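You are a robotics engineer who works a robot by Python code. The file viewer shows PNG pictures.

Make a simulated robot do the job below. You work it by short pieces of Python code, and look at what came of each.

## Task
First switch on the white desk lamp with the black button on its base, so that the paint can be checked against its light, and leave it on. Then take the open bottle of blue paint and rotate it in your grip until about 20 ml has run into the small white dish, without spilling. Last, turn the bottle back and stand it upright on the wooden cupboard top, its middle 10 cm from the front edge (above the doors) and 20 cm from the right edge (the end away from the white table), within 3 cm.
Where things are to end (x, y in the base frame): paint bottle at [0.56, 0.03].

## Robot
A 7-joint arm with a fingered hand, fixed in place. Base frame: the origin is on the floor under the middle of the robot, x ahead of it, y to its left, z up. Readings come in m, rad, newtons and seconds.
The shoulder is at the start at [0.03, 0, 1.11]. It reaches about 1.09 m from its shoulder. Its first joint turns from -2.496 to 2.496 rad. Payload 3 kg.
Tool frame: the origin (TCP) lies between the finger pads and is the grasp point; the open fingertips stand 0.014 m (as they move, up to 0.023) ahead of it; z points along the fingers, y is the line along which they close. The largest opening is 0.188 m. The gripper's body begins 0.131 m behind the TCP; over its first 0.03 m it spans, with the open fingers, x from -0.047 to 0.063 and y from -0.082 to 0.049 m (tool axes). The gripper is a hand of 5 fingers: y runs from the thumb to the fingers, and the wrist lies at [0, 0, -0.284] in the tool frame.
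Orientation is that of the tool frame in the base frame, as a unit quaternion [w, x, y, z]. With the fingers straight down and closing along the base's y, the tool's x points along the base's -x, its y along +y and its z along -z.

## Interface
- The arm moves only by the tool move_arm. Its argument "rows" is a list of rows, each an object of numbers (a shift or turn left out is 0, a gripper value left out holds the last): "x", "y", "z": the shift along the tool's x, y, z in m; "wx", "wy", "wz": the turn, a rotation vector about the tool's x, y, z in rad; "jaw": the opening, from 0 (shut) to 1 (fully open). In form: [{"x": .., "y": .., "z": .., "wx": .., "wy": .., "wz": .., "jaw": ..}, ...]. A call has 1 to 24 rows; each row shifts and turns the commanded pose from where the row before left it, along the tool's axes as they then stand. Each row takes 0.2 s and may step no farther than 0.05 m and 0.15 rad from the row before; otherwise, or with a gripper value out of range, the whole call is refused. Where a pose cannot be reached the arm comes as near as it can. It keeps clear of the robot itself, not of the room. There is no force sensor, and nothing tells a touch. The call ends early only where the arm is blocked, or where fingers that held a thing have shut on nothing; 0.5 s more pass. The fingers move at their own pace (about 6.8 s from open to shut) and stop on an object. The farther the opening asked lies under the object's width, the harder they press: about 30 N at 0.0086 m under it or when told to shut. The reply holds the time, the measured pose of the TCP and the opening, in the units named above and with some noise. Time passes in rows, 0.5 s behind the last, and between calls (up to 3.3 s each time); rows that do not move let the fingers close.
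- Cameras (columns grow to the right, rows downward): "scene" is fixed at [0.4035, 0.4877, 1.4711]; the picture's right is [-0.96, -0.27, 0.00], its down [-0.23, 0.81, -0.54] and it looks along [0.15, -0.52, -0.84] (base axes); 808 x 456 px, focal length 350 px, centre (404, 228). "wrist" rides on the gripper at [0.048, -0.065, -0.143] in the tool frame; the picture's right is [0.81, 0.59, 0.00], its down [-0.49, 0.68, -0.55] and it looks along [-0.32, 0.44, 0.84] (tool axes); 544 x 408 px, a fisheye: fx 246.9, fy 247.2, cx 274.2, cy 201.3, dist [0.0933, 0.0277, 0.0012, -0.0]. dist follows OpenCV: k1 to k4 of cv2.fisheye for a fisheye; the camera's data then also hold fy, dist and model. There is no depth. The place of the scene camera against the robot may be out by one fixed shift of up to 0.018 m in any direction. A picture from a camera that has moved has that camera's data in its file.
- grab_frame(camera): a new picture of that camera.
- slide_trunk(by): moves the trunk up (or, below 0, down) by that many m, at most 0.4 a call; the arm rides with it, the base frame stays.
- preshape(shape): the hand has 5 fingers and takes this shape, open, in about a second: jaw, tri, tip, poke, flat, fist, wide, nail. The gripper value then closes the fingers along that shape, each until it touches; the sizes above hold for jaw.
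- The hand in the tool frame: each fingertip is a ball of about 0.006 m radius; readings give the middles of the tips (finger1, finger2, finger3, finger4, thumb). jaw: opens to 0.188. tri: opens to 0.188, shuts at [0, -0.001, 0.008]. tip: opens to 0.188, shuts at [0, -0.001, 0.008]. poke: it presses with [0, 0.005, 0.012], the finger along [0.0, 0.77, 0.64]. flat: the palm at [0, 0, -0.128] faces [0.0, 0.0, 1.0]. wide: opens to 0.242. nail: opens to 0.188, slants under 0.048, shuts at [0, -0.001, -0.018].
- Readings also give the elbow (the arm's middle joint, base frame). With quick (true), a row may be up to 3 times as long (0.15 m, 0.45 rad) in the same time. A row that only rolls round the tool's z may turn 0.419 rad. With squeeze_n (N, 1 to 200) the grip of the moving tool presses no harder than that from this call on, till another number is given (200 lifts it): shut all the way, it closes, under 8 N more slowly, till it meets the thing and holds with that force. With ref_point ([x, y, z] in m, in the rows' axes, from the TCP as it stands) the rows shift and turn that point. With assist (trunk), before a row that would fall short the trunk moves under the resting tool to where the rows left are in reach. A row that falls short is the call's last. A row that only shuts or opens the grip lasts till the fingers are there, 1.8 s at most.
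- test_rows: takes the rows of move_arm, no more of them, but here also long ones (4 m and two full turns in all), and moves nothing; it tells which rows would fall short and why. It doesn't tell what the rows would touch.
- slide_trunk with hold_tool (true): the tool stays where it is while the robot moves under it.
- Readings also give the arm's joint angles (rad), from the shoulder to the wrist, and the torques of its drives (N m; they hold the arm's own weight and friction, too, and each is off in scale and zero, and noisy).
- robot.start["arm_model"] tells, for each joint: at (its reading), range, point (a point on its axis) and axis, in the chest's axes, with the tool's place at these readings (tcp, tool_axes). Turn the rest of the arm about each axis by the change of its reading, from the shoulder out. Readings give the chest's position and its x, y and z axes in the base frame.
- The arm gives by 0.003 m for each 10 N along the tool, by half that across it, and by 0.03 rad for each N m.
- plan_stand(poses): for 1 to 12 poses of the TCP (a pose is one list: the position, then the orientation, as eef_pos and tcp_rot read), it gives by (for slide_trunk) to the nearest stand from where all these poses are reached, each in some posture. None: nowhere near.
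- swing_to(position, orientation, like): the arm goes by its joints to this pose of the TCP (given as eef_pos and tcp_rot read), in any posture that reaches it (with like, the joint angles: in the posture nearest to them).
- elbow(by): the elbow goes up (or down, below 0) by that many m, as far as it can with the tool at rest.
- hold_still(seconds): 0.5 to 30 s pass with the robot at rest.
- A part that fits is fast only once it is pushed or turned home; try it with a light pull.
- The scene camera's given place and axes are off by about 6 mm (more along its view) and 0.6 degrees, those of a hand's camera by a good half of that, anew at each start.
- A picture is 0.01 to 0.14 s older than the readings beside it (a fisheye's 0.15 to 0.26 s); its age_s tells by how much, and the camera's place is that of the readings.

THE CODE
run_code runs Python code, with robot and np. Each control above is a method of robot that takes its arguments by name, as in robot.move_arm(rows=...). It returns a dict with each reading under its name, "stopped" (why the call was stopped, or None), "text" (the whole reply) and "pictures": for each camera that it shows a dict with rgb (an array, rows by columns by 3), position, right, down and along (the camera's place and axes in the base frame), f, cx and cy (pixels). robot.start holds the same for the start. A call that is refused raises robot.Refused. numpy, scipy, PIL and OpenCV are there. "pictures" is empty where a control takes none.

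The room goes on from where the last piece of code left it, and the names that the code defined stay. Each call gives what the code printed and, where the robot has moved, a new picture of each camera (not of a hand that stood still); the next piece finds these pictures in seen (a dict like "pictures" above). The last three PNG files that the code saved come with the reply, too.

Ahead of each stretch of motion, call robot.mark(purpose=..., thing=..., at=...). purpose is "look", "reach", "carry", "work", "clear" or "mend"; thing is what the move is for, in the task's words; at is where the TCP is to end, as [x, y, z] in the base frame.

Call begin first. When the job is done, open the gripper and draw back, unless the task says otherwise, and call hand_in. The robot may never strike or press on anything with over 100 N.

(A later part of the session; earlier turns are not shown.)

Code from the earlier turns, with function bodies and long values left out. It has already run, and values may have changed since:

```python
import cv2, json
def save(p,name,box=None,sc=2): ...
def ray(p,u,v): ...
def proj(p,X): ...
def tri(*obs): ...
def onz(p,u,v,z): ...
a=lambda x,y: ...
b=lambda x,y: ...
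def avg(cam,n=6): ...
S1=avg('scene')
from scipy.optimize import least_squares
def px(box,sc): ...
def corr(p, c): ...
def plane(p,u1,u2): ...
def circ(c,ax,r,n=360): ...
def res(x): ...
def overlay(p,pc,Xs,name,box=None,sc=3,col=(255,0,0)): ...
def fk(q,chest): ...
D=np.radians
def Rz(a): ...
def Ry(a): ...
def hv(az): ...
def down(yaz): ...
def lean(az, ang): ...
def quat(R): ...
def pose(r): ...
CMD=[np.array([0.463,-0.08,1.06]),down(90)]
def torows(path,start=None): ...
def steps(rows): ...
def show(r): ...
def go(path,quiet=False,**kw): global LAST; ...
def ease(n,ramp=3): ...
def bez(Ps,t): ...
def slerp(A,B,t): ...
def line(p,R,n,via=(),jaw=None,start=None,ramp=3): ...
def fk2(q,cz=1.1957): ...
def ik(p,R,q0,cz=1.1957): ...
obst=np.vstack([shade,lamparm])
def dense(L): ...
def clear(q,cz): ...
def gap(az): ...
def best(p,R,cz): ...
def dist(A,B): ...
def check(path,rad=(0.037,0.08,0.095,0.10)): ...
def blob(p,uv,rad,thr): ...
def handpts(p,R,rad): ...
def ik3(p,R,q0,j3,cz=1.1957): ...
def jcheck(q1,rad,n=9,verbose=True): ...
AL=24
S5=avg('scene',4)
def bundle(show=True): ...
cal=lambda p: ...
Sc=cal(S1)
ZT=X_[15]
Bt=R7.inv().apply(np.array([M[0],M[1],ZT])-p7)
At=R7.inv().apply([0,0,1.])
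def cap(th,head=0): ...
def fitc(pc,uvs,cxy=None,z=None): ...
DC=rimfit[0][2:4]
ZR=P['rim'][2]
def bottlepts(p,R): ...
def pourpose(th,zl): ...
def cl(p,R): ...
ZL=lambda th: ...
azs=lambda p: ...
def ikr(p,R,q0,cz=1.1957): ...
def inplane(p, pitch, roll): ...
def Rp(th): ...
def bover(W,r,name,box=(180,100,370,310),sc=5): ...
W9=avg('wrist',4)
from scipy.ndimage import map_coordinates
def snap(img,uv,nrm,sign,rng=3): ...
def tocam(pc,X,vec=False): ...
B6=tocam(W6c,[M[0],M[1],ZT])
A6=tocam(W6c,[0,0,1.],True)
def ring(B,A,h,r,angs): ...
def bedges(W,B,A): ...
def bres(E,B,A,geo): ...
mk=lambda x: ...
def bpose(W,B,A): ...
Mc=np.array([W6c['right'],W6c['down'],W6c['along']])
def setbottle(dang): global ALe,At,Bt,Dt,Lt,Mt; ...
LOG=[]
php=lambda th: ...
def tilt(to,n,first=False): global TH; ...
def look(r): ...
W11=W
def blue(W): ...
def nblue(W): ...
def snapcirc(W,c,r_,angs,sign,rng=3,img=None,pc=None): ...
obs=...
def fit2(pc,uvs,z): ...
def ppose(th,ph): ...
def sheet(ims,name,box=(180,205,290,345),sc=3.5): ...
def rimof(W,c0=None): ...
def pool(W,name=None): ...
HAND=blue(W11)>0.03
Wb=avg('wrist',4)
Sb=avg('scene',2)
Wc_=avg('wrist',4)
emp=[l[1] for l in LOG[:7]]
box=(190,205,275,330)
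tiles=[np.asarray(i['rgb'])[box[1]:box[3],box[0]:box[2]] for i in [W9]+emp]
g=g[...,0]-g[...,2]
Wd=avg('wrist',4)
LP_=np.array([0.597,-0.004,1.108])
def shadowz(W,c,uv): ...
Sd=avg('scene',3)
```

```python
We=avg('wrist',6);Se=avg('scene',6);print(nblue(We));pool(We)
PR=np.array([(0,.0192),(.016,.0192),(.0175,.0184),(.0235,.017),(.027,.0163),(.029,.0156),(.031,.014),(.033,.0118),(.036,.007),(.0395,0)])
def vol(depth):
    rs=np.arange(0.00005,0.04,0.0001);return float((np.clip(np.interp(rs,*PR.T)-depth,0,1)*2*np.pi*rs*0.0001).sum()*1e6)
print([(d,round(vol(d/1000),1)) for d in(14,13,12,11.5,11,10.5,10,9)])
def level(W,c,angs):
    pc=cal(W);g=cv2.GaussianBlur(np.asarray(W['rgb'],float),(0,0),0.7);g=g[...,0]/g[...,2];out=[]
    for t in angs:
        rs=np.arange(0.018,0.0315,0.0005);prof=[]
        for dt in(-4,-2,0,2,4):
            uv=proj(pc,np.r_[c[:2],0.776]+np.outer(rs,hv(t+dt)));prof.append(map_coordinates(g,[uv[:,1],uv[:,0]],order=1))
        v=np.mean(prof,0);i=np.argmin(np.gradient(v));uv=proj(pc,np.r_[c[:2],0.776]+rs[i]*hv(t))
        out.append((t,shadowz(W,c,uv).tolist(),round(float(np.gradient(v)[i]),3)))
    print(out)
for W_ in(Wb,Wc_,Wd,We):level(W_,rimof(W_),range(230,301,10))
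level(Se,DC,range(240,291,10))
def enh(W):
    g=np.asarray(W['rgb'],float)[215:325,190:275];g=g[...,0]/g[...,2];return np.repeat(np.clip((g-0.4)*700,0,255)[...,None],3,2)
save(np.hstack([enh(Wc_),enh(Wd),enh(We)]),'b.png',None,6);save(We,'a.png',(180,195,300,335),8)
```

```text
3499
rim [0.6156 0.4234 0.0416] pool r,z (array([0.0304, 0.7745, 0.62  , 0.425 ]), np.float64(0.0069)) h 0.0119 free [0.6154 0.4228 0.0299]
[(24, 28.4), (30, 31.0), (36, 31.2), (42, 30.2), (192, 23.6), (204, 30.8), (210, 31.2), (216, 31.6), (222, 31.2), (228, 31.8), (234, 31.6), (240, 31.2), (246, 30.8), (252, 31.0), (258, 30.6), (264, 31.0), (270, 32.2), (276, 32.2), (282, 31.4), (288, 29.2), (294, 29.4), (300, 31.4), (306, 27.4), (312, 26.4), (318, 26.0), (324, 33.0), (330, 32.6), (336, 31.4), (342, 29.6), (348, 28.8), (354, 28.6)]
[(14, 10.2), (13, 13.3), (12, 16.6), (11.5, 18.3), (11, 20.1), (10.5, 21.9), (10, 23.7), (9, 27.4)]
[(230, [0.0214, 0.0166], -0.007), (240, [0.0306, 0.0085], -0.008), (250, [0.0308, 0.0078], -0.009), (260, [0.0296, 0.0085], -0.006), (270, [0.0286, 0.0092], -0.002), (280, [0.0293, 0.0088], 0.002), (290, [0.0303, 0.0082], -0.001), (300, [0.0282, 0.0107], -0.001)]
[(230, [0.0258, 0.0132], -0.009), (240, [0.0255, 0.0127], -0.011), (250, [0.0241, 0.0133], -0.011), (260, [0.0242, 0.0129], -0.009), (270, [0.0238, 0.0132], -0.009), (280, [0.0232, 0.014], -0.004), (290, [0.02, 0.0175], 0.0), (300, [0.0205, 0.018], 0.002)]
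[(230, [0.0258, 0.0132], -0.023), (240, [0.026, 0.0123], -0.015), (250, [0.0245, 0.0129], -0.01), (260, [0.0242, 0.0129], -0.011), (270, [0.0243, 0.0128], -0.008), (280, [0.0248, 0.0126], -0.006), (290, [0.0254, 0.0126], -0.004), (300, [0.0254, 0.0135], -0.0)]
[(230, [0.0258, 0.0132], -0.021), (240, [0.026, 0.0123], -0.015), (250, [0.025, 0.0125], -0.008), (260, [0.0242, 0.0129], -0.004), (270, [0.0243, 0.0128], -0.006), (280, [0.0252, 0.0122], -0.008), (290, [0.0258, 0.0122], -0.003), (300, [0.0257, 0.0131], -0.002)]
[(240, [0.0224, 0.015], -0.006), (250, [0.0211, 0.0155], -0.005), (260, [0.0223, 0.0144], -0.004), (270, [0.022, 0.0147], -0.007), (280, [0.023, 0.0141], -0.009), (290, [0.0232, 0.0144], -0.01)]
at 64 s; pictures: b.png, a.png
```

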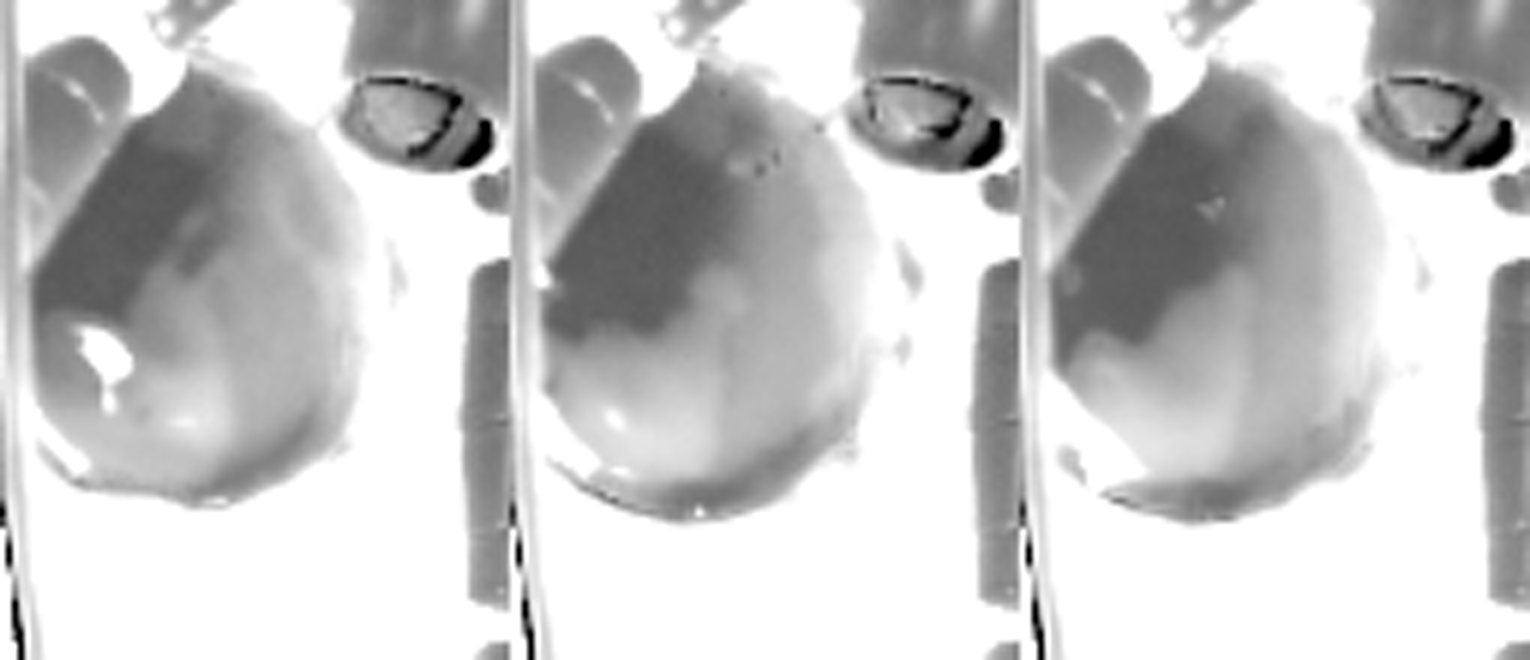

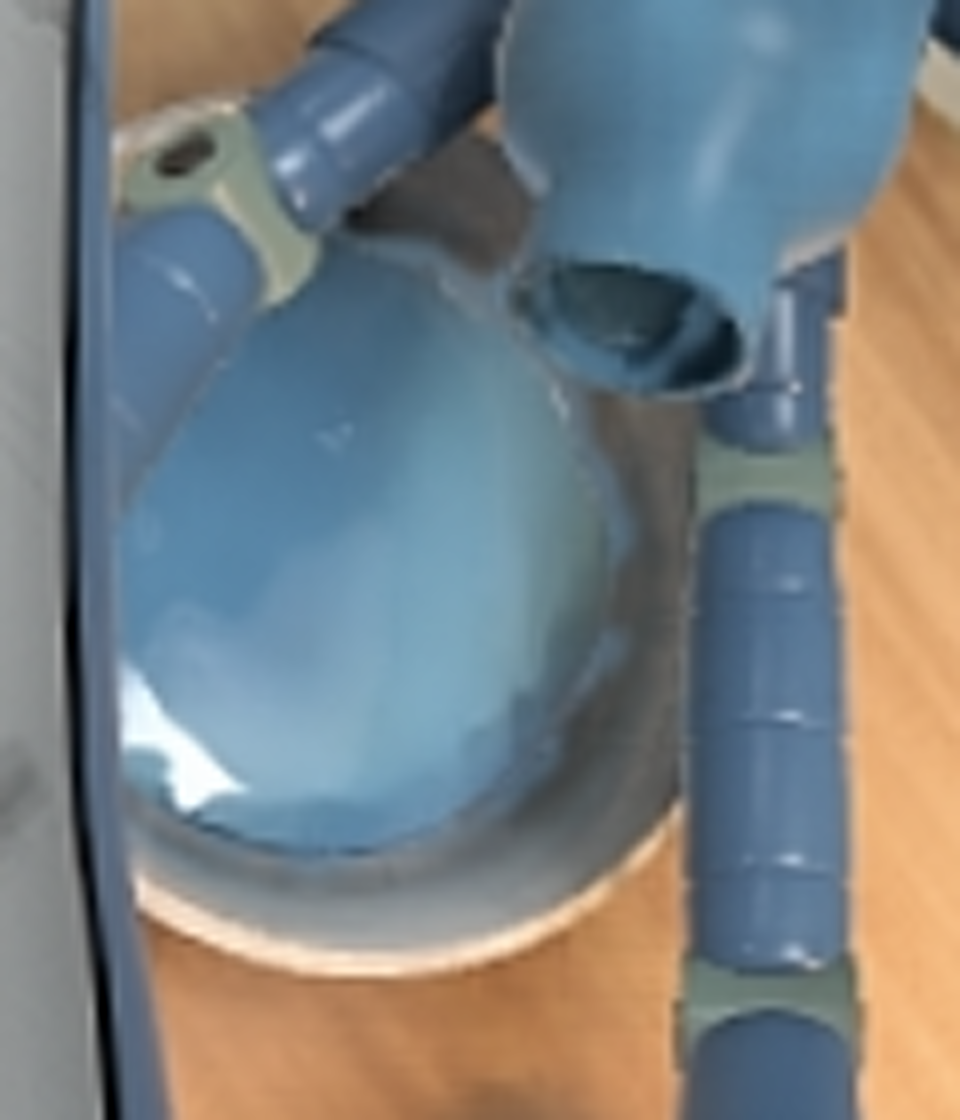

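```python
def lev(W):
    c=rimof(W);pc=cal(W);g=cv2.GaussianBlur(np.asarray(W['rgb'],float),(0,0),0.6);g=g[...,1]/g[...,2];out=[]
    for t in range(238,286,6):
        rs=np.arange(0.020,0.0315,0.00025);prof=[]
        for dt in(-3,-1,1,3):
            uv=proj(pc,np.r_[c[:2],0.776]+np.outer(rs,hv(t+dt)));prof.append(map_coordinates(g,[uv[:,1],uv[:,0]],order=3,prefilter=False))
        v=np.mean(prof,0);i=np.argmin(np.gradient(v));uv=proj(pc,np.r_[c[:2],0.776]+rs[i]*hv(t))
        out.append(shadowz(W,c,uv)[1])
    d=float(np.median(out));return round(d*1000,2),round(vol(d),1),(np.array(out)*1000).round(1).tolist()
Wf=avg('wrist',4)
for W_ in(Wc_,Wd,We,Wf):print(lev(W_))
r=tilt(88.5,4);ims=[Wf]
for i in range(2):
    r=robot.hold_still(seconds=1.5);LAST=r;ims.append(avg('wrist',4));print(r['time'],lev(ims[-1]))
sheet(ims,'b.png',(185,200,285,325),5);print(np.degrees(np.arccos(pose(r)[1].apply(At)[2])))
```

```text
(13.0, 13.3, [12.7, 13.6, 13.3, 12.8, 12.7, 12.8, 13.2, 13.5])
(12.65, 14.5, [12.2, 12.0, 12.9, 13.0, 12.9, 12.8, 12.5, 12.2])
(12.05, 16.5, [12.4, 12.0, 12.7, 12.7, 11.0, 10.8, 11.1, 12.1])
(12.1, 16.3, [12.4, 11.6, 12.1, 11.7, 11.6, 12.6, 12.1, 12.1])
70.5 (11.8, 17.3, [12.0, 11.6, 12.5, 12.4, 12.1, 11.3, 11.4, 11.5])
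72.1 (11.55, 18.2, [11.8, 11.4, 12.1, 12.1, 11.7, 11.3, 10.9, 11.3])
88.48111866184195
at 72 s; pictures: scene, wrist, b.png
```

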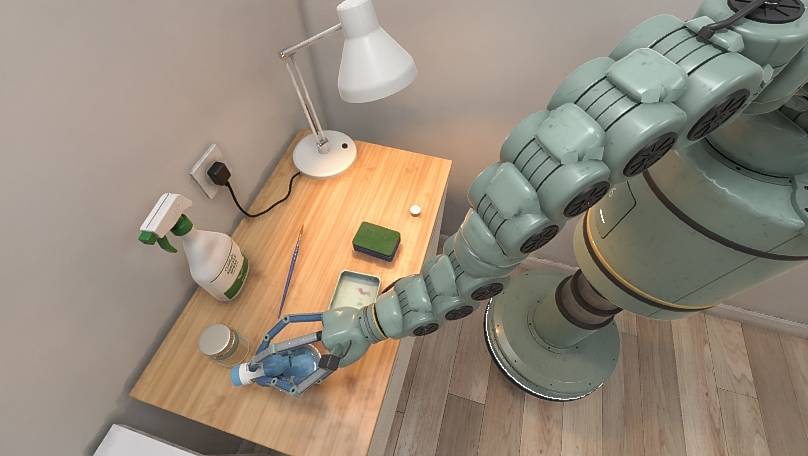

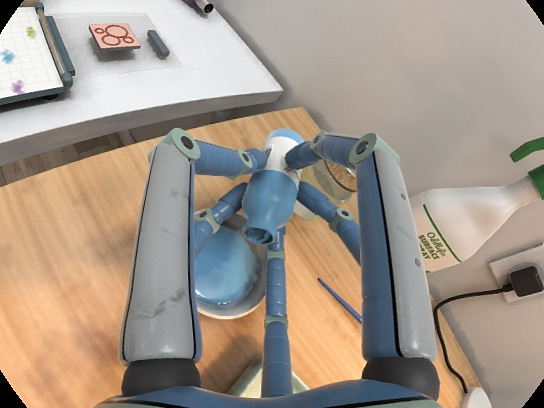

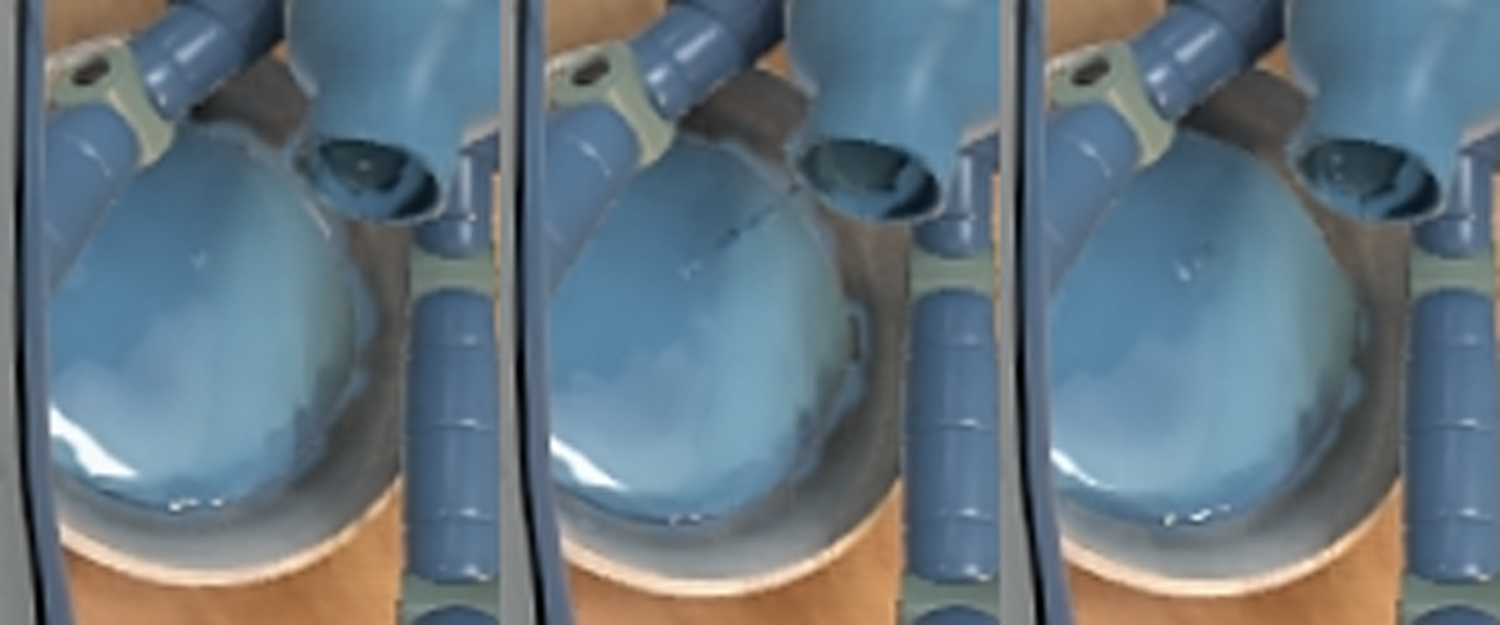

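```python
Wg=avg('wrist',4);l=lev(Wg);print(l)
if l[1]<19.0:
    r=robot.hold_still(seconds=1.2);LAST=r;Wg=avg('wrist',4);print(r['time'],lev(Wg))
robot.mark(purpose='work',thing='turn the paint bottle back',at=ppose(60,php(60))[0].round(3).tolist())
r=tilt(60,9);W=look(r)
try:print(lev(W));pool(W)
except Exception as e:print(e)
save(Wg,'b.png',(180,195,300,335),7)
```

```text
(11.55, 18.2, [10.7, 11.4, 11.9, 11.7, 11.6, 11.5, 12.1, 10.6])
76.8 (11.45, 18.5, [11.1, 10.6, 10.3, 11.9, 11.6, 11.3, 11.9, 11.7])
t 79.1 cmd 60 tilt 60.21 in hand -4.19 0.34 lip [1.100e-03 3.000e-04 8.369e-01] [-0.942, 0.517, 0.22, 0.197, 0.311, 0.038, 1.52] 0.0293
(11.7, 17.6, [12.4, 11.9, 11.7, 11.5, 10.6, 11.7, 10.3, 12.2])
rim [0.6164 0.4239 0.0416] pool r,z (array([0.033 , 0.7786, 0.62  , 0.425 ]), np.float64(0.0009)) h 0.016 free [0.616  0.4213 0.032 ]
[(192, 32.4), (198, 32.8), (204, 33.4), (210, 33.8), (216, 34.0), (222, 34.2), (228, 34.2), (234, 34.4), (240, 34.4), (246, 34.4), (252, 34.4), (258, 34.6), (264, 34.4), (270, 34.4), (276, 34.2), (282, 34.2), (288, 34.0), (294, 33.8), (300, 34.2), (306, 34.2)]
at 79 s; pictures: scene, wrist, a.png, b.png
```

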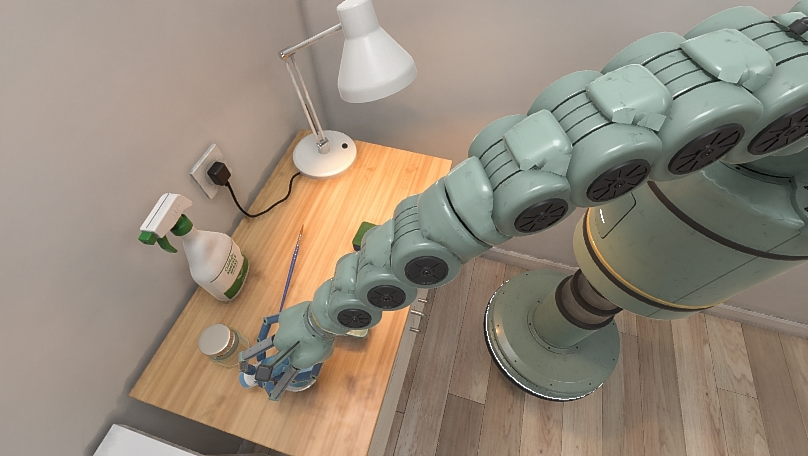

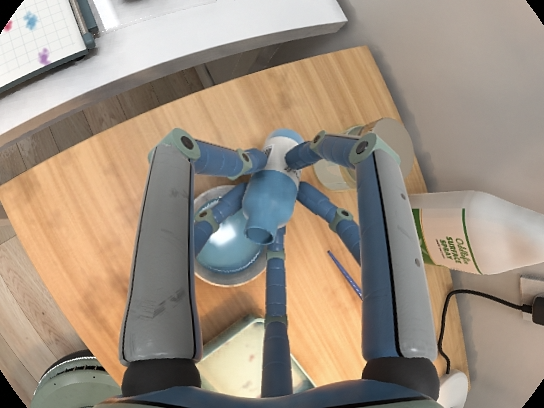

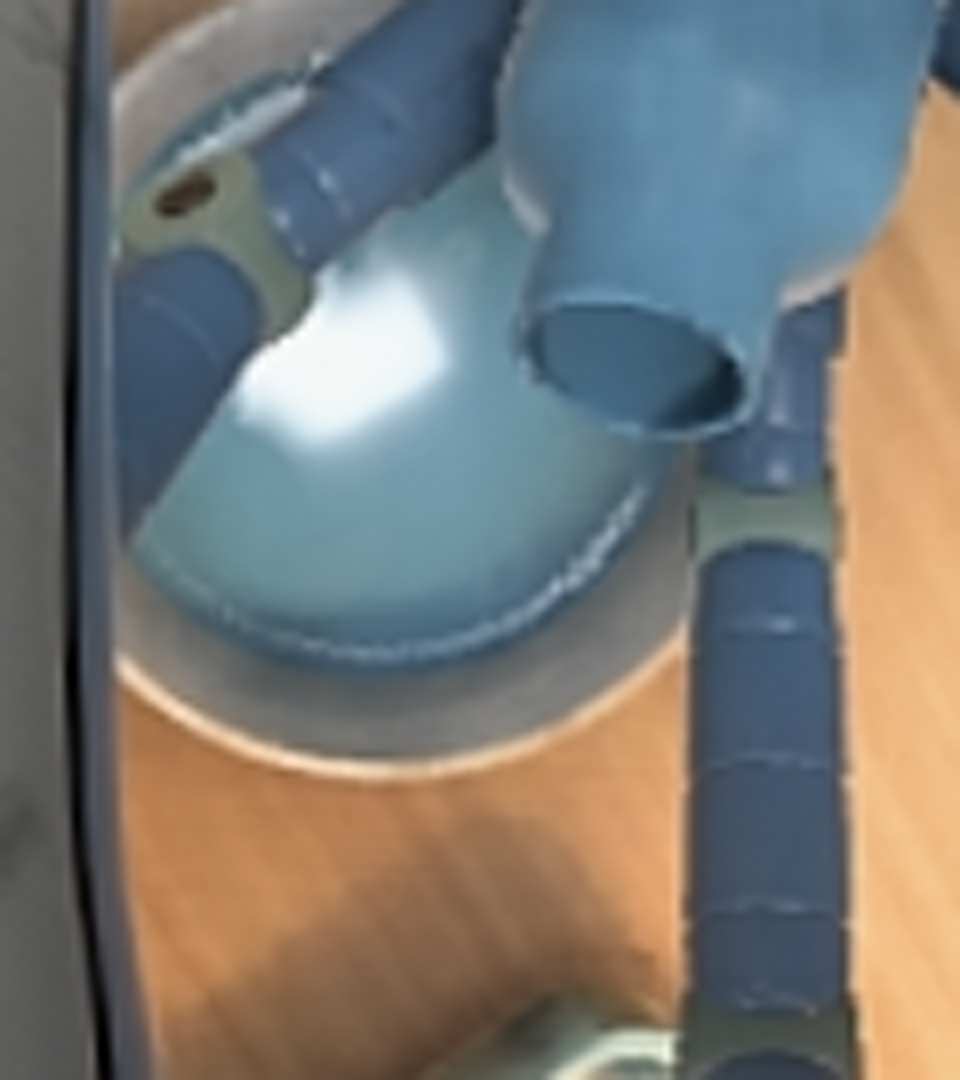

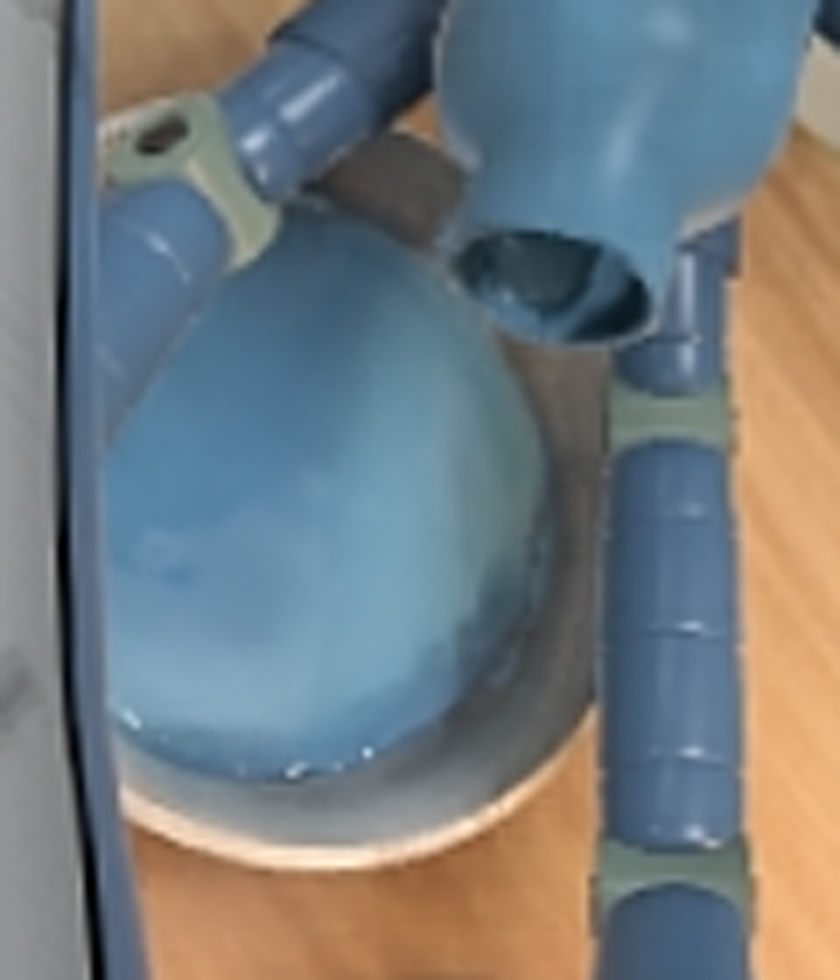

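```python
Wh=avg('wrist',8);pc=cal(Wh);c=rimof(Wh);print(c,lev(Wh))
g=cv2.GaussianBlur(np.asarray(Wh['rgb'],float),(0,0),0.5)
rs=np.arange(0.018,0.043,0.001)
for t0 in(235,255,275,295):
    pr=[]
    for t in range(t0-8,t0+9,2):
        uv=proj(pc,np.r_[c[:2],0.7765]+np.outer(rs,hv(t)));pr.append([map_coordinates(g[...,k],[uv[:,1],uv[:,0]],order=1) for k in range(3)])
    pr=np.mean(pr,0);print(t0,'R',pr[0].round().astype(int).tolist());print('  G/B',(pr[1]/pr[2]).round(2).tolist())
    print('  depth if edge',[round(float(shadowz(Wh,c,proj(pc,np.r_[c[:2],0.7765]+r_*hv(t0)))[1])*1000,1) for r_ in rs[4:14]])
bl=cv2.GaussianBlur(blue(Wh),(0,0),0.5)
angs=list(range(192,310,6))+list(range(96,136,4))
Ep=snapcirc(Wh,np.r_[c[:2],0.7765],0.034,angs,-1,3,bl)
Er=snapcirc(Wh,np.r_[c[:2],ZR],0.0416,list(range(212,300,6))+list(range(92,130,4)),-1,3,g[...,2])
cr,e=fit2(pc,Er,ZR);print('rim',cr,e,'pool',fitc(pc,Ep,cxy=cr[:2]))
overlay(Wh,pc,np.array([onz(pc,*e,0.78) for e in Ep+Er]),'a.png',(185,175,290,295),9)
```

```text
[0.61766886 0.42388372 0.0416    ] (11.45, 18.5, [11.4, 11.7, 11.3, 11.7, 11.2, 11.5, 11.6, 11.4])
235 R [115, 115, 115, 114, 113, 111, 109, 104, 94, 86, 76, 74, 78, 93, 75, 67, 74, 83, 89, 94, 102, 112, 116, 115, 120]
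  G/B [0.92, 0.92, 0.92, 0.92, 0.92, 0.93, 0.92, 0.91, 0.9, 0.88, 0.86, 0.85, 0.85, 0.87, 0.85, 0.86, 0.91, 0.96, 0.99, 1.0, 1.01, 1.02, 1.03, 1.05, 1.1]
  depth if edge [15.1, 14.5, 13.8, 13.1, 12.4, 11.6, 10.9, 10.2, 9.5, 8.8]
255 R [115, 114, 113, 112, 110, 108, 105, 98, 91, 87, 83, 79, 86, 103, 85, 68, 76, 89, 97, 103, 113, 124, 127, 129, 132]
  G/B [0.91, 0.91, 0.91, 0.91, 0.91, 0.91, 0.9, 0.89, 0.87, 0.86, 0.85, 0.84, 0.85, 0.87, 0.85, 0.85, 0.9, 0.96, 0.99, 1.0, 1.01, 1.02, 1.02, 1.02, 1.04]
  depth if edge [14.1, 13.4, 12.7, 12.1, 11.4, 10.7, 10.1, 9.4, 8.8, 8.1]
275 R [113, 113, 112, 111, 109, 108, 104, 99, 93, 88, 83, 79, 87, 111, 93, 70, 79, 90, 96, 102, 110, 116, 120, 122, 126]
  G/B [0.91, 0.92, 0.92, 0.92, 0.92, 0.92, 0.91, 0.9, 0.89, 0.88, 0.87, 0.86, 0.86, 0.88, 0.87, 0.86, 0.91, 0.97, 0.99, 1.0, 1.01, 1.01, 1.02, 1.02, 1.02]
  depth if edge [13.9, 13.3, 12.6, 12.0, 11.3, 10.7, 10.0, 9.4, 8.7, 8.1]
295 R [109, 109, 109, 109, 108, 105, 102, 99, 94, 88, 82, 78, 91, 119, 98, 73, 81, 91, 97, 102, 105, 106, 108, 113, 116]
  G/B [0.91, 0.92, 0.92, 0.93, 0.93, 0.93, 0.92, 0.92, 0.91, 0.9, 0.89, 0.88, 0.89, 0.91, 0.89, 0.88, 0.93, 0.98, 1.01, 1.01, 1.02, 1.03, 1.03, 1.03, 1.03]
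  depth if edge [14.6, 14.0, 13.3, 12.7, 12.0, 11.3, 10.7, 10.0, 9.4, 8.7]
rim [0.61754688 0.42379067 0.04134569] 0.0017230465026836783 pool (array([0.0339, 0.7765, 0.62  , 0.425 ]), np.float64(0.0016))
at 81 s; pictures: a.png
```

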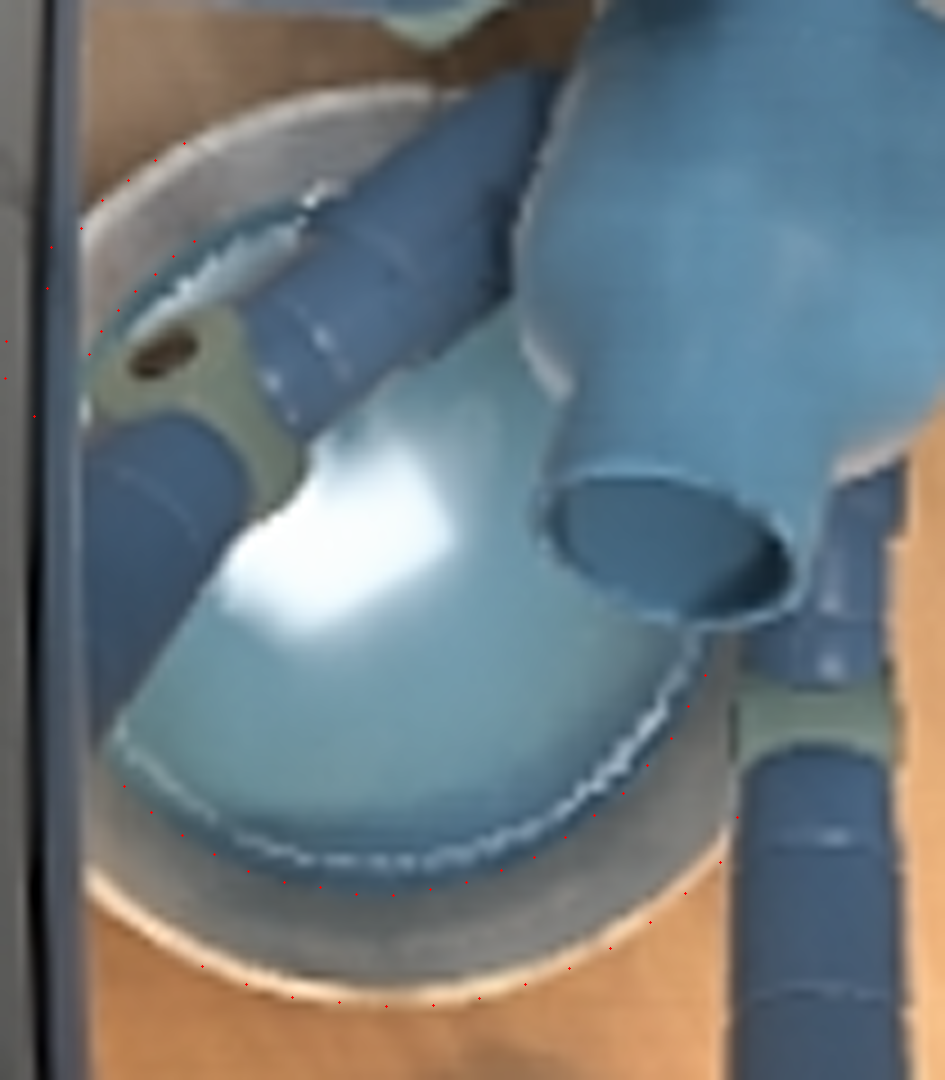

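```python
setbottle(-4.2)
TG=np.array([0.559,0.030,ZT]);LF=165
def hpose(L_,pitch,roll):return lean(L_,pitch)*gap(L_+180)*Rz(D(roll))
Rf=hpose(LF,ALe,0);pf=TG-Rf.apply(Bt);print(Rf.apply(At),pf)
RADS=np.array([.075,.075,.075,.07,.07,.065,.062,.06,.057,.053,.05,.046,.042,.038,.049])
def armclear(q,cz=1.1966):
    L=fk2(q,cz)[2][:-1];Ld=dense(L);rd=np.concatenate([np.linspace(u,v,6) for u,v in zip(RADS,RADS[1:])])
    return round(float(np.min(np.linalg.norm(Ld[:,None]-obst[None],axis=2).min(1)-rd)),3)
N=24;p0=CMD[0].copy();pit0=60-(AL-3.6)
w=np.r_[0.3,0.7,np.ones(17),0.7,0.4,0.2,0,0];fr=np.cumsum(w)/w.sum()
v=np.r_[0.03,0.06,0.1,0.15,0.2,0.3,0.4,0.55,0.7,0.85,np.ones(9),0.85,0.65,0.45,0.25,0.08];tt=np.cumsum(v)/v.sum()
back=[];q=np.array(LAST['joint angles'])
for i in range(N):
    p=bez([p0,[0.56,0.33,0],[0.555,0.15,0],pf],tt[i])
    p[2]=np.interp(i,[0,2,4,7,12,19,21,23],[p0[2]+.004,p0[2]+.018,p0[2]+.03,0.866,0.866,0.862,0.853,pf[2]+0.025])
    R=hpose(php(60)+(LF-php(60))*tt[i],np.interp(i,[-1,8,16,22],[pit0,29,24,ALe]),180*(1-fr[i]))
    back.append((p,R));q,e=ikr(p,R,q,1.1966)
    print(i,p.round(3),round(np.degrees(np.arccos(min(1,R.apply(At)[2]))),1),cl(p,R),q.round(2),armclear(q))
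q,e=ikr(pf,Rf,q,1.1966);print(q.round(2),armclear(q))
print(steps(torows(back)));print(robot.test_rows(rows=torows(back))['text'])
Sx=avg('scene',1);L=fk2(np.array(LAST['joint angles']),1.1966)[2]
overlay(Sx,Sc,np.vstack([circ(L[i],L[i]-Sc['position'],RADS[i],50) for i in range(7,15)]),'a.png',(200,0,808,420),2)
```

```text
[ 0.00116634 -0.00312012  0.99999445] [0.55564511 0.03160537 0.81460592]
0 [0.655 0.445 0.832] 58.3 [0.016 0.025 0.021 0.037] [-1.    0.52  0.26  0.18  0.26  0.06  1.52] 0.236
1 [0.654 0.444 0.839] 57.0 [0.021 0.031 0.028 0.038] [-1.01  0.52  0.27  0.18  0.18  0.08  1.47] 0.238
2 [0.652 0.441 0.846] 55.3 [0.023 0.037 0.036 0.041] [-1.    0.51  0.26  0.18  0.1   0.09  1.39] 0.239
3 [0.649 0.438 0.852] 53.2 [0.024 0.042 0.044 0.044] [-0.99  0.5   0.25  0.18  0.02  0.1   1.3 ] 0.241
4 [0.645 0.433 0.858] 50.9 [0.024 0.047 0.051 0.049] [-0.96  0.48  0.24  0.19 -0.05  0.11  1.21] 0.242
5 [0.64  0.425 0.861] 48.3 [0.023 0.048 0.054 0.054] [-0.94  0.47  0.23  0.2  -0.13  0.11  1.13] 0.242
6 [0.633 0.415 0.863] 45.4 [0.027 0.05  0.054 0.062] [-0.93  0.46  0.23  0.22 -0.21  0.11  1.06] 0.241
7 [0.624 0.401 0.866] 42.3 [0.031 0.052 0.055 0.072] [-0.93  0.44  0.24  0.24 -0.33  0.1   1.01] 0.239
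8 [0.614 0.382 0.866] 39.0 [0.027 0.051 0.056 0.087] [-0.95  0.43  0.26  0.26 -0.48  0.1   0.99] 0.232
9 [0.603 0.358 0.866] 36.0 [0.028 0.05  0.062 0.105] [-1.01  0.41  0.34  0.29 -0.74  0.09  1.03] 0.222
10 [0.592 0.329 0.866] 32.9 [0.045 0.049 0.074 0.129] [-1.11  0.38  0.45  0.3  -1.04  0.1   1.06] 0.208
11 [0.583 0.299 0.866] 29.6 [0.067 0.049 0.094 0.154] [-1.19  0.36  0.56  0.3  -1.29  0.11  1.03] 0.191
12 [0.575 0.269 0.866] 26.2 [0.095 0.049 0.119 0.181] [-1.2   0.33  0.63  0.31 -1.53  0.13  1.02] 0.174
13 [0.569 0.239 0.865] 22.8 [0.125 0.048 0.145 0.208] [-1.1   0.31  0.63  0.35 -1.76  0.15  1.07] 0.155
14 [0.565 0.208 0.865] 19.3 [0.156 0.047 0.168 0.235] [-1.01  0.3   0.63  0.38 -1.91  0.16  1.04] 0.135
15 [0.561 0.178 0.864] 15.7 [0.188 0.047 0.19  0.26 ] [-0.92  0.29  0.63  0.4  -2.    0.18  0.96] 0.116
16 [0.559 0.148 0.864] 12.2 [0.22  0.047 0.213 0.283] [-0.82  0.29  0.61  0.42 -2.05  0.19  0.86] 0.098
17 [0.557 0.119 0.863] 8.7 [0.251 0.047 0.236 0.307] [-0.72  0.29  0.58  0.44 -2.06  0.19  0.76] 0.081
18 [0.556 0.091 0.863] 5.3 [0.281 0.047 0.26  0.33 ] [-0.62  0.29  0.53  0.45 -2.05  0.18  0.66] 0.065
19 [0.556 0.068 0.862] 2.9 [0.305 0.047 0.279 0.349] [-0.55  0.29  0.49  0.45 -2.01  0.17  0.57] 0.051
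20 [0.556 0.051 0.857] 1.5 [0.323 0.043 0.291 0.361] [-0.5   0.3   0.46  0.45 -1.98  0.16  0.52] 0.042
21 [0.556 0.04  0.853] 0.6 [0.334 0.038 0.299 0.368] [-0.47  0.31  0.44  0.45 -1.93  0.16  0.48] 0.036
22 [0.556 0.034 0.846] 0.2 [0.34  0.032 0.302 0.371] [-0.46  0.32  0.43  0.44 -1.89  0.15  0.45] 0.032
23 [0.556 0.032 0.84 ] 0.2 [0.342 0.025 0.301 0.372] [-0.47  0.32  0.44  0.44 -1.91  0.15  0.47] 0.034
[-0.51  0.35  0.47  0.43 -1.98  0.13  0.52] 0.04
(24, np.float64(0.0311), np.float64(0.1596))
every row is in reach
fingertips at the last pose, as now bent (base frame): [[0.539, 0.036, 0.825], [0.558, 0.05, 0.831], [0.576, 0.038, 0.838], [0.571, 0.014, 0.838], [0.548, 0.014, 0.831]]
at 81 s; pictures: scene, wrist, a.png
```

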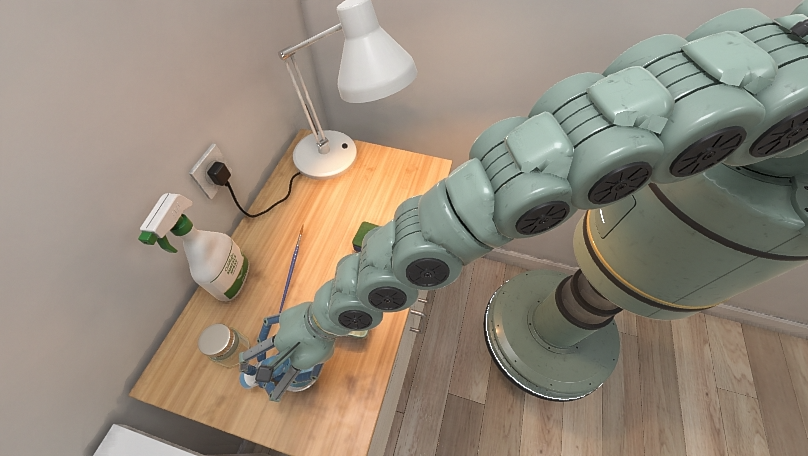

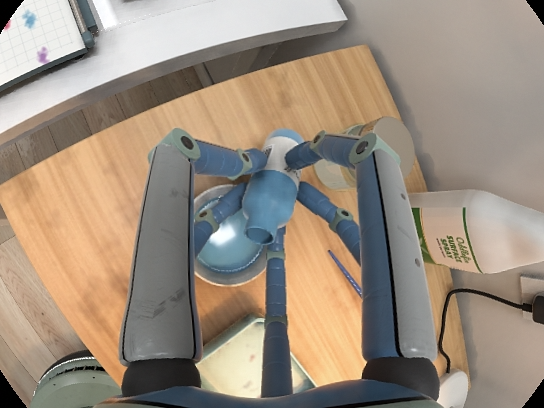

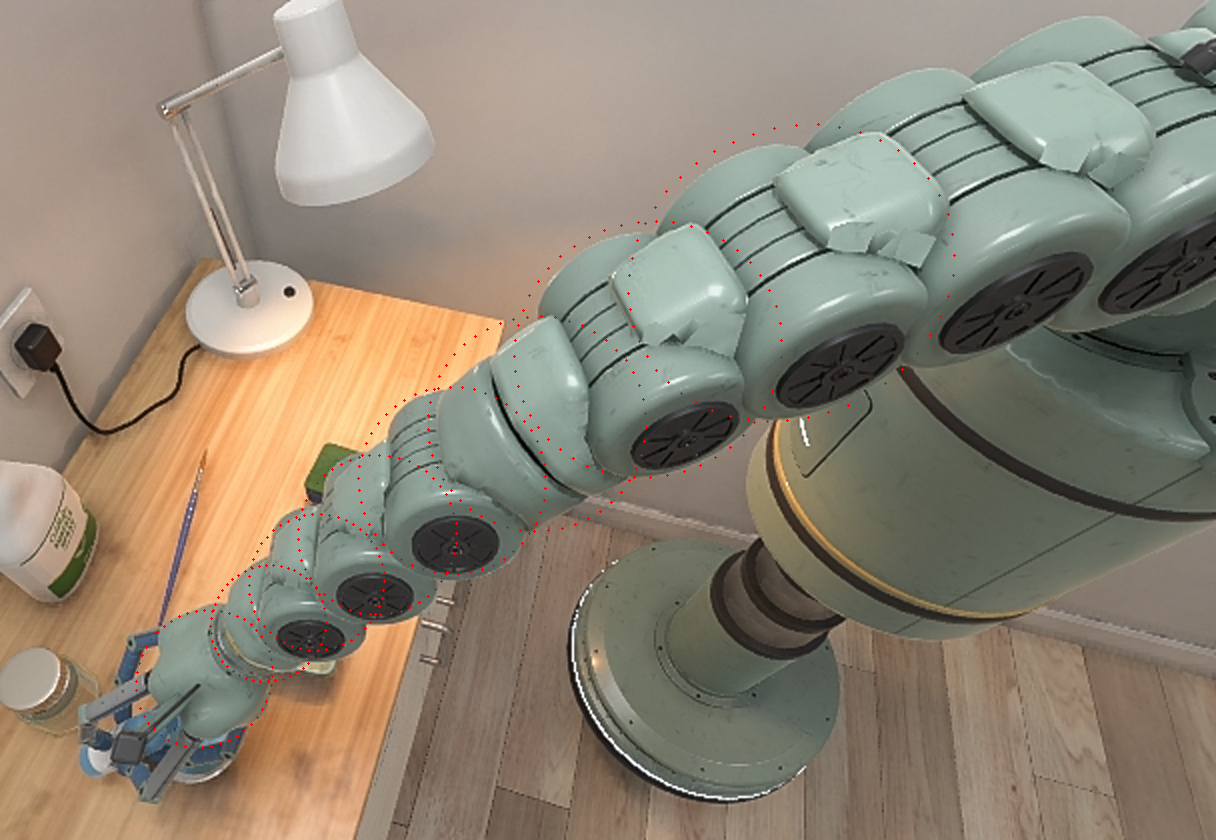

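```python
import itertools,time
def mkback(d1,d2,LF_,pm):
    Rf=hpose(LF_,ALe,0);pf=TG-Rf.apply(Bt);N=24
    w=np.r_[0.4,0.8,np.ones(20),0.8,0.4];fr=np.cumsum(w)/w.sum()
    v=np.r_[0.03,0.06,0.1,0.15,0.2,0.3,0.4,0.55,0.7,0.85,np.ones(9),0.85,0.65,0.45,0.25,0.08];tt=np.cumsum(v)/v.sum()
    out=[];tot=180+(LF_-php(60))
    for i in range(N):
        p=bez([p0,[0.56,0.35,0],[0.555,0.15,0],pf],tt[i])
        p[2]=np.interp(i,[0,2,4,7,12,19,21,23],[p0[2]+.004,p0[2]+.018,p0[2]+.03,0.866,0.866,0.860,0.848,pf[2]+0.018])
        L_=180+azs(p)+np.interp(i,[-1,6,13,23],[php(60)-180-azs(p0),d1,d2,LF_-180-azs(pf)])
        roll=180+(L_-php(60))-tot*fr[i]
        out.append((p,hpose(L_,np.interp(i,[-1,8,16,23],[pit0,pm,26,ALe]),roll)))
    return out,pf,Rf
def sim(path):
    q=np.array(LAST['joint angles']);Q=[q]
    for w_ in path:q,e=ikr(w_[0],w_[1],q,1.1966);Q.append(q)
    return np.array(Q)
t0=time.time();res_=[]
for d1,d2,LF_,pm in itertools.product((-2,2),(-2,3),(172,),(30,36)):
    pth,pf,Rf=mkback(d1,d2,LF_,pm);Q=sim(pth+[(pf,Rf)])
    print(d1,d2,LF_,pm,np.abs(np.diff(Q,axis=0)).sum(0).round(2),Q[:,2].min().round(2),Q[:,2].max().round(2),Q[-1].round(2),min(armclear(q) for q in Q[-8:]),steps(torows(pth)))
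print(time.time()-t0)
```

```text
-2 -2 172 30 [1.3  0.3  1.01 0.34 2.84 0.33 1.56] 0.17 0.63 [-0.28  0.36  0.23  0.46 -2.2   0.08  0.9 ] 0.033 (24, np.float64(0.032), np.float64(0.1204))
-2 -2 172 36 [4.02 0.27 1.15 1.48 3.03 1.03 2.81] -0.08 0.63 [-0.06  0.36 -0.07  0.46  0.37 -0.04 -1.29] 0.033 (24, np.float64(0.032), np.float64(0.1226))
-2 3 172 30 [1.26 0.26 0.8  0.37 1.47 0.31 1.19] -0.4 0.26 [ 0.18  0.35 -0.4   0.44 -1.04 -0.05  0.53] 0.033 (24, np.float64(0.032), np.float64(0.1222))
-2 3 172 36 [10.65  0.82  3.82  0.73 16.41  1.37  8.74] -0.63 0.63 [ 0.06  0.36 -0.24  0.46  2.71  0.04  2.87] 0.033 (24, np.float64(0.032), np.float64(0.1248))
2 -2 172 30 [1.1  0.26 0.64 0.35 1.28 0.27 1.28] -0.34 0.23 [ 0.13  0.35 -0.34  0.45 -0.86 -0.05  0.28] 0.033 (24, np.float64(0.032), np.float64(0.1204))
2 -2 172 36 [3.27 0.59 2.64 0.95 3.47 0.7  3.65] -0.56 0.63 [-0.21  0.36  0.13  0.46  0.84 -0.07 -2.02] 0.033 (24, np.float64(0.032), np.float64(0.1226))
2 3 172 30 [1.04 0.25 0.56 0.36 1.02 0.28 1.59] -0.28 0.23 [ 0.09  0.36 -0.28  0.45 -0.63 -0.04 -0.03] 0.033 (24, np.float64(0.032), np.float64(0.1222))
2 3 172 36 [3.4  0.35 0.85 0.66 3.71 0.78 4.52] -0.63 0.22 [ 2.46  0.65 -0.63 -0.3  -2.86 -0.68 -3.  ] 0.43 (24, np.float64(0.032), np.float64(0.1248))
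1.6004767417907715
at 81 s; pictures: none, as the robot has not moved
```

```python
back,pf,Rf=mkback(2,3,172,30);Q=sim(back+[(pf,Rf)])
print(np.min([cl(*w_) for w_ in back[:16]],0));print(Q[::2].round(2))
t_=robot.test_rows(rows=torows(back))['text'];print(t_);assert t_.startswith('every')
assert np.min([cl(*w_) for w_ in back[:16]])>0.012
robot.mark(purpose='carry',thing='bottle of blue paint',at=pf.round(3).tolist())
r=go(back[:18]);print('model',Q[18].round(3))
Wi=avg('wrist',4);Si=avg('scene',6);B,A,sd=bpose(Wi,B6,A6);Aw=A@Mc;print('in hand',np.degrees(Aw@hv(38)),np.degrees(Aw@hv(128)),((B+.044*A-B6-.044*A6)@Mc).round(4),sd)
save(Si,'a.png',(250,300,400,420),7)
```

```text
[0.016 0.025 0.021 0.037]
[[-0.94  0.52  0.22  0.2   0.31  0.04  1.52]
 [-0.94  0.51  0.23  0.19  0.23  0.07  1.45]
 [-0.88  0.49  0.19  0.2   0.15  0.08  1.31]
 [-0.79  0.47  0.14  0.22  0.11  0.09  1.15]
 [-0.71  0.44  0.1   0.26  0.08  0.08  0.96]
 [-0.65  0.4   0.09  0.32  0.07  0.04  0.73]
 [-0.56  0.37  0.08  0.39 -0.04 -0.01  0.55]
 [-0.43  0.34  0.02  0.44 -0.16 -0.05  0.43]
 [-0.28  0.32 -0.09  0.48 -0.22 -0.07  0.33]
 [-0.15  0.31 -0.17  0.49 -0.31 -0.08  0.24]
 [-0.04  0.31 -0.21  0.49 -0.44 -0.07  0.12]
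 [ 0.03  0.32 -0.24  0.48 -0.57 -0.05  0.02]
 [ 0.04  0.34 -0.23  0.46 -0.67 -0.03 -0.05]]
every row is in reach
fingertips at the last pose, as now bent (base frame): [[0.539, 0.033, 0.818], [0.556, 0.05, 0.824], [0.575, 0.04, 0.831], [0.573, 0.016, 0.831], [0.55, 0.013, 0.824]]
time: 84.9
eef_pos: [0.5554, 0.1217, 0.8616]
tcp_rot: [0.169, 0.476, 0.852, 0.139]
grip_width: 0.0293
shape: jaw
fingertips: [[0.0193, -0.0067, 0.0087], [0.011, 0.0157, 0.007], [-0.0119, 0.0162, 0.0069], [-0.021, -0.0072, 0.0077], [0.0, -0.0198, 0.0068]]
joint angles: [-0.145, 0.314, -0.178, 0.496, -0.325, -0.086, 0.262]
joint torques: [-0.43, -13.02, 0.39, -0.51, 0.05, -0.44, 0.09]
elbow: [0.3655, 0.1151, 1.3437]
joints allow a turn about the tool's z of: [5.061, -4.538]
trunk travel left (down, up): [-0.219, 0.271]
chest position: [-0.0003, -0.0011, 1.1966]
chest axes: [[1.0, 0.0, 0.0], [0.0, 1.0, 0.0], [0.0, 0.0, 1.0]]
err [-0.0015  0.0004 -0.0001] [ 0.01 -0.16  0.02]
model [-0.149  0.315 -0.169  0.495 -0.311 -0.082  0.235]
in hand -3.6988524908447737 0.30415479706064213 [0.0004 0.0004 0.0003] 0.2605227493372592
at 85 s; pictures: scene, wrist, a.png
```

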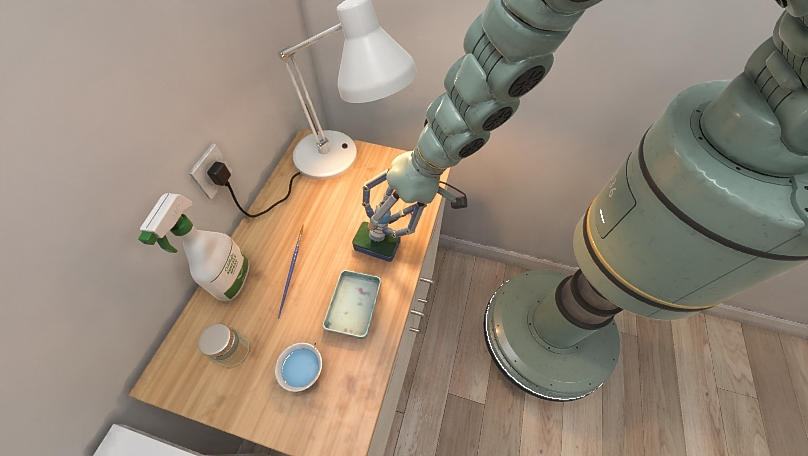

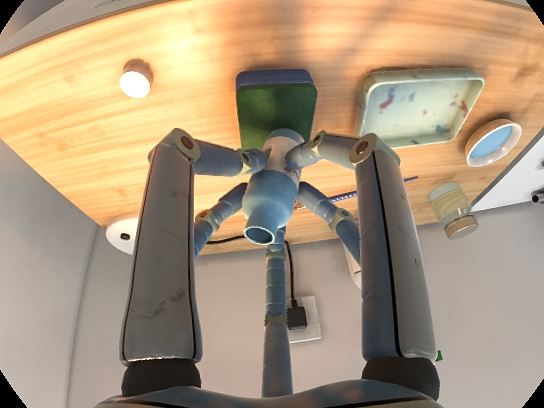

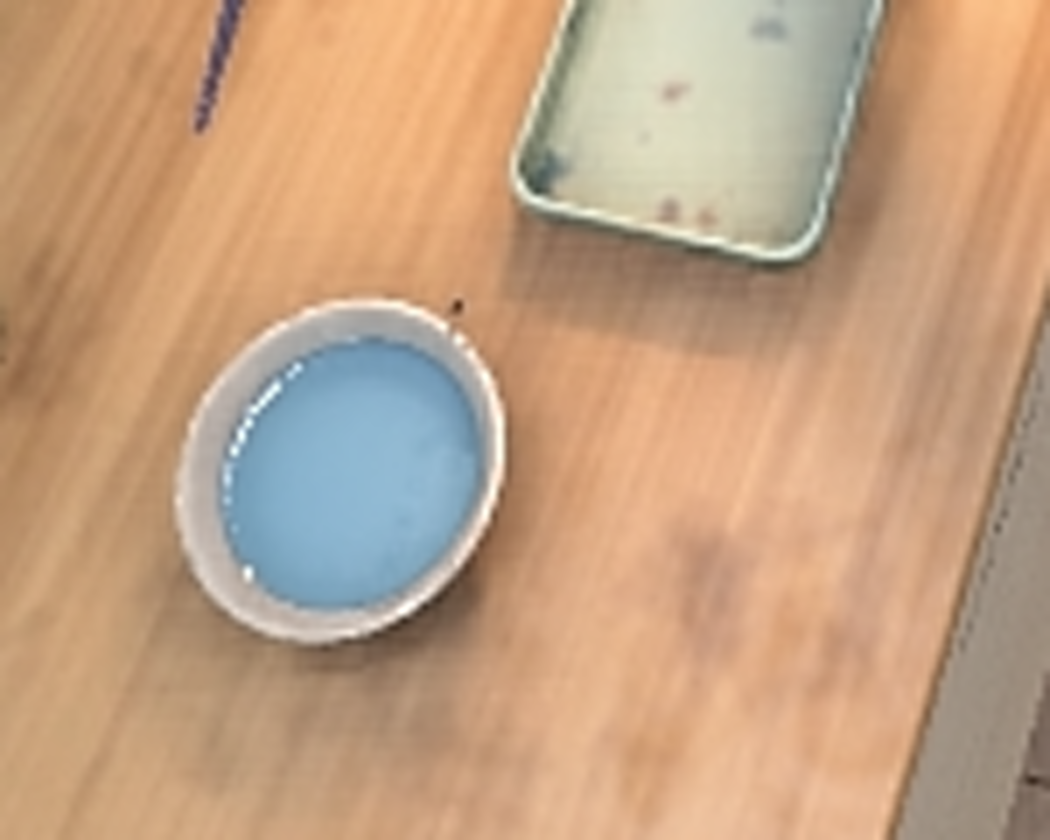

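```python
bl=cv2.GaussianBlur(blue(Si),(0,0),0.4)
Ep=snapcirc(Si,np.r_[DC,0.7765],0.033,range(0,360,10),-1,2,bl,Sc)
Er=snapcirc(Si,np.r_[DC,ZR],0.042,range(0,360,10),-1,1.6,bl,Sc)
cr,e=fit2(Sc,Er,ZR);print('rim',cr,e,'pool',fitc(Sc,Ep,cxy=cr[:2]),fitc(Sc,Ep,cxy=DC))
save(Wi,'a.png',(455,108,531,176),15);save(Si,'b.png',(268,335,332,399),15)
print('speck',onz(Sc,*px((250,300),7)(458,305),ZT))
```

```text
rim [0.62136446 0.42505741 0.04238188] 0.000492493985786574 pool (array([0.0337, 0.7759, 0.62  , 0.425 ]), np.float64(0.0026)) (array([0.0337, 0.7758, 0.62  , 0.425 ]), np.float64(0.0026))
speck [0.6163 0.3749 0.7626]
at 85 s; pictures: a.png, b.png
```

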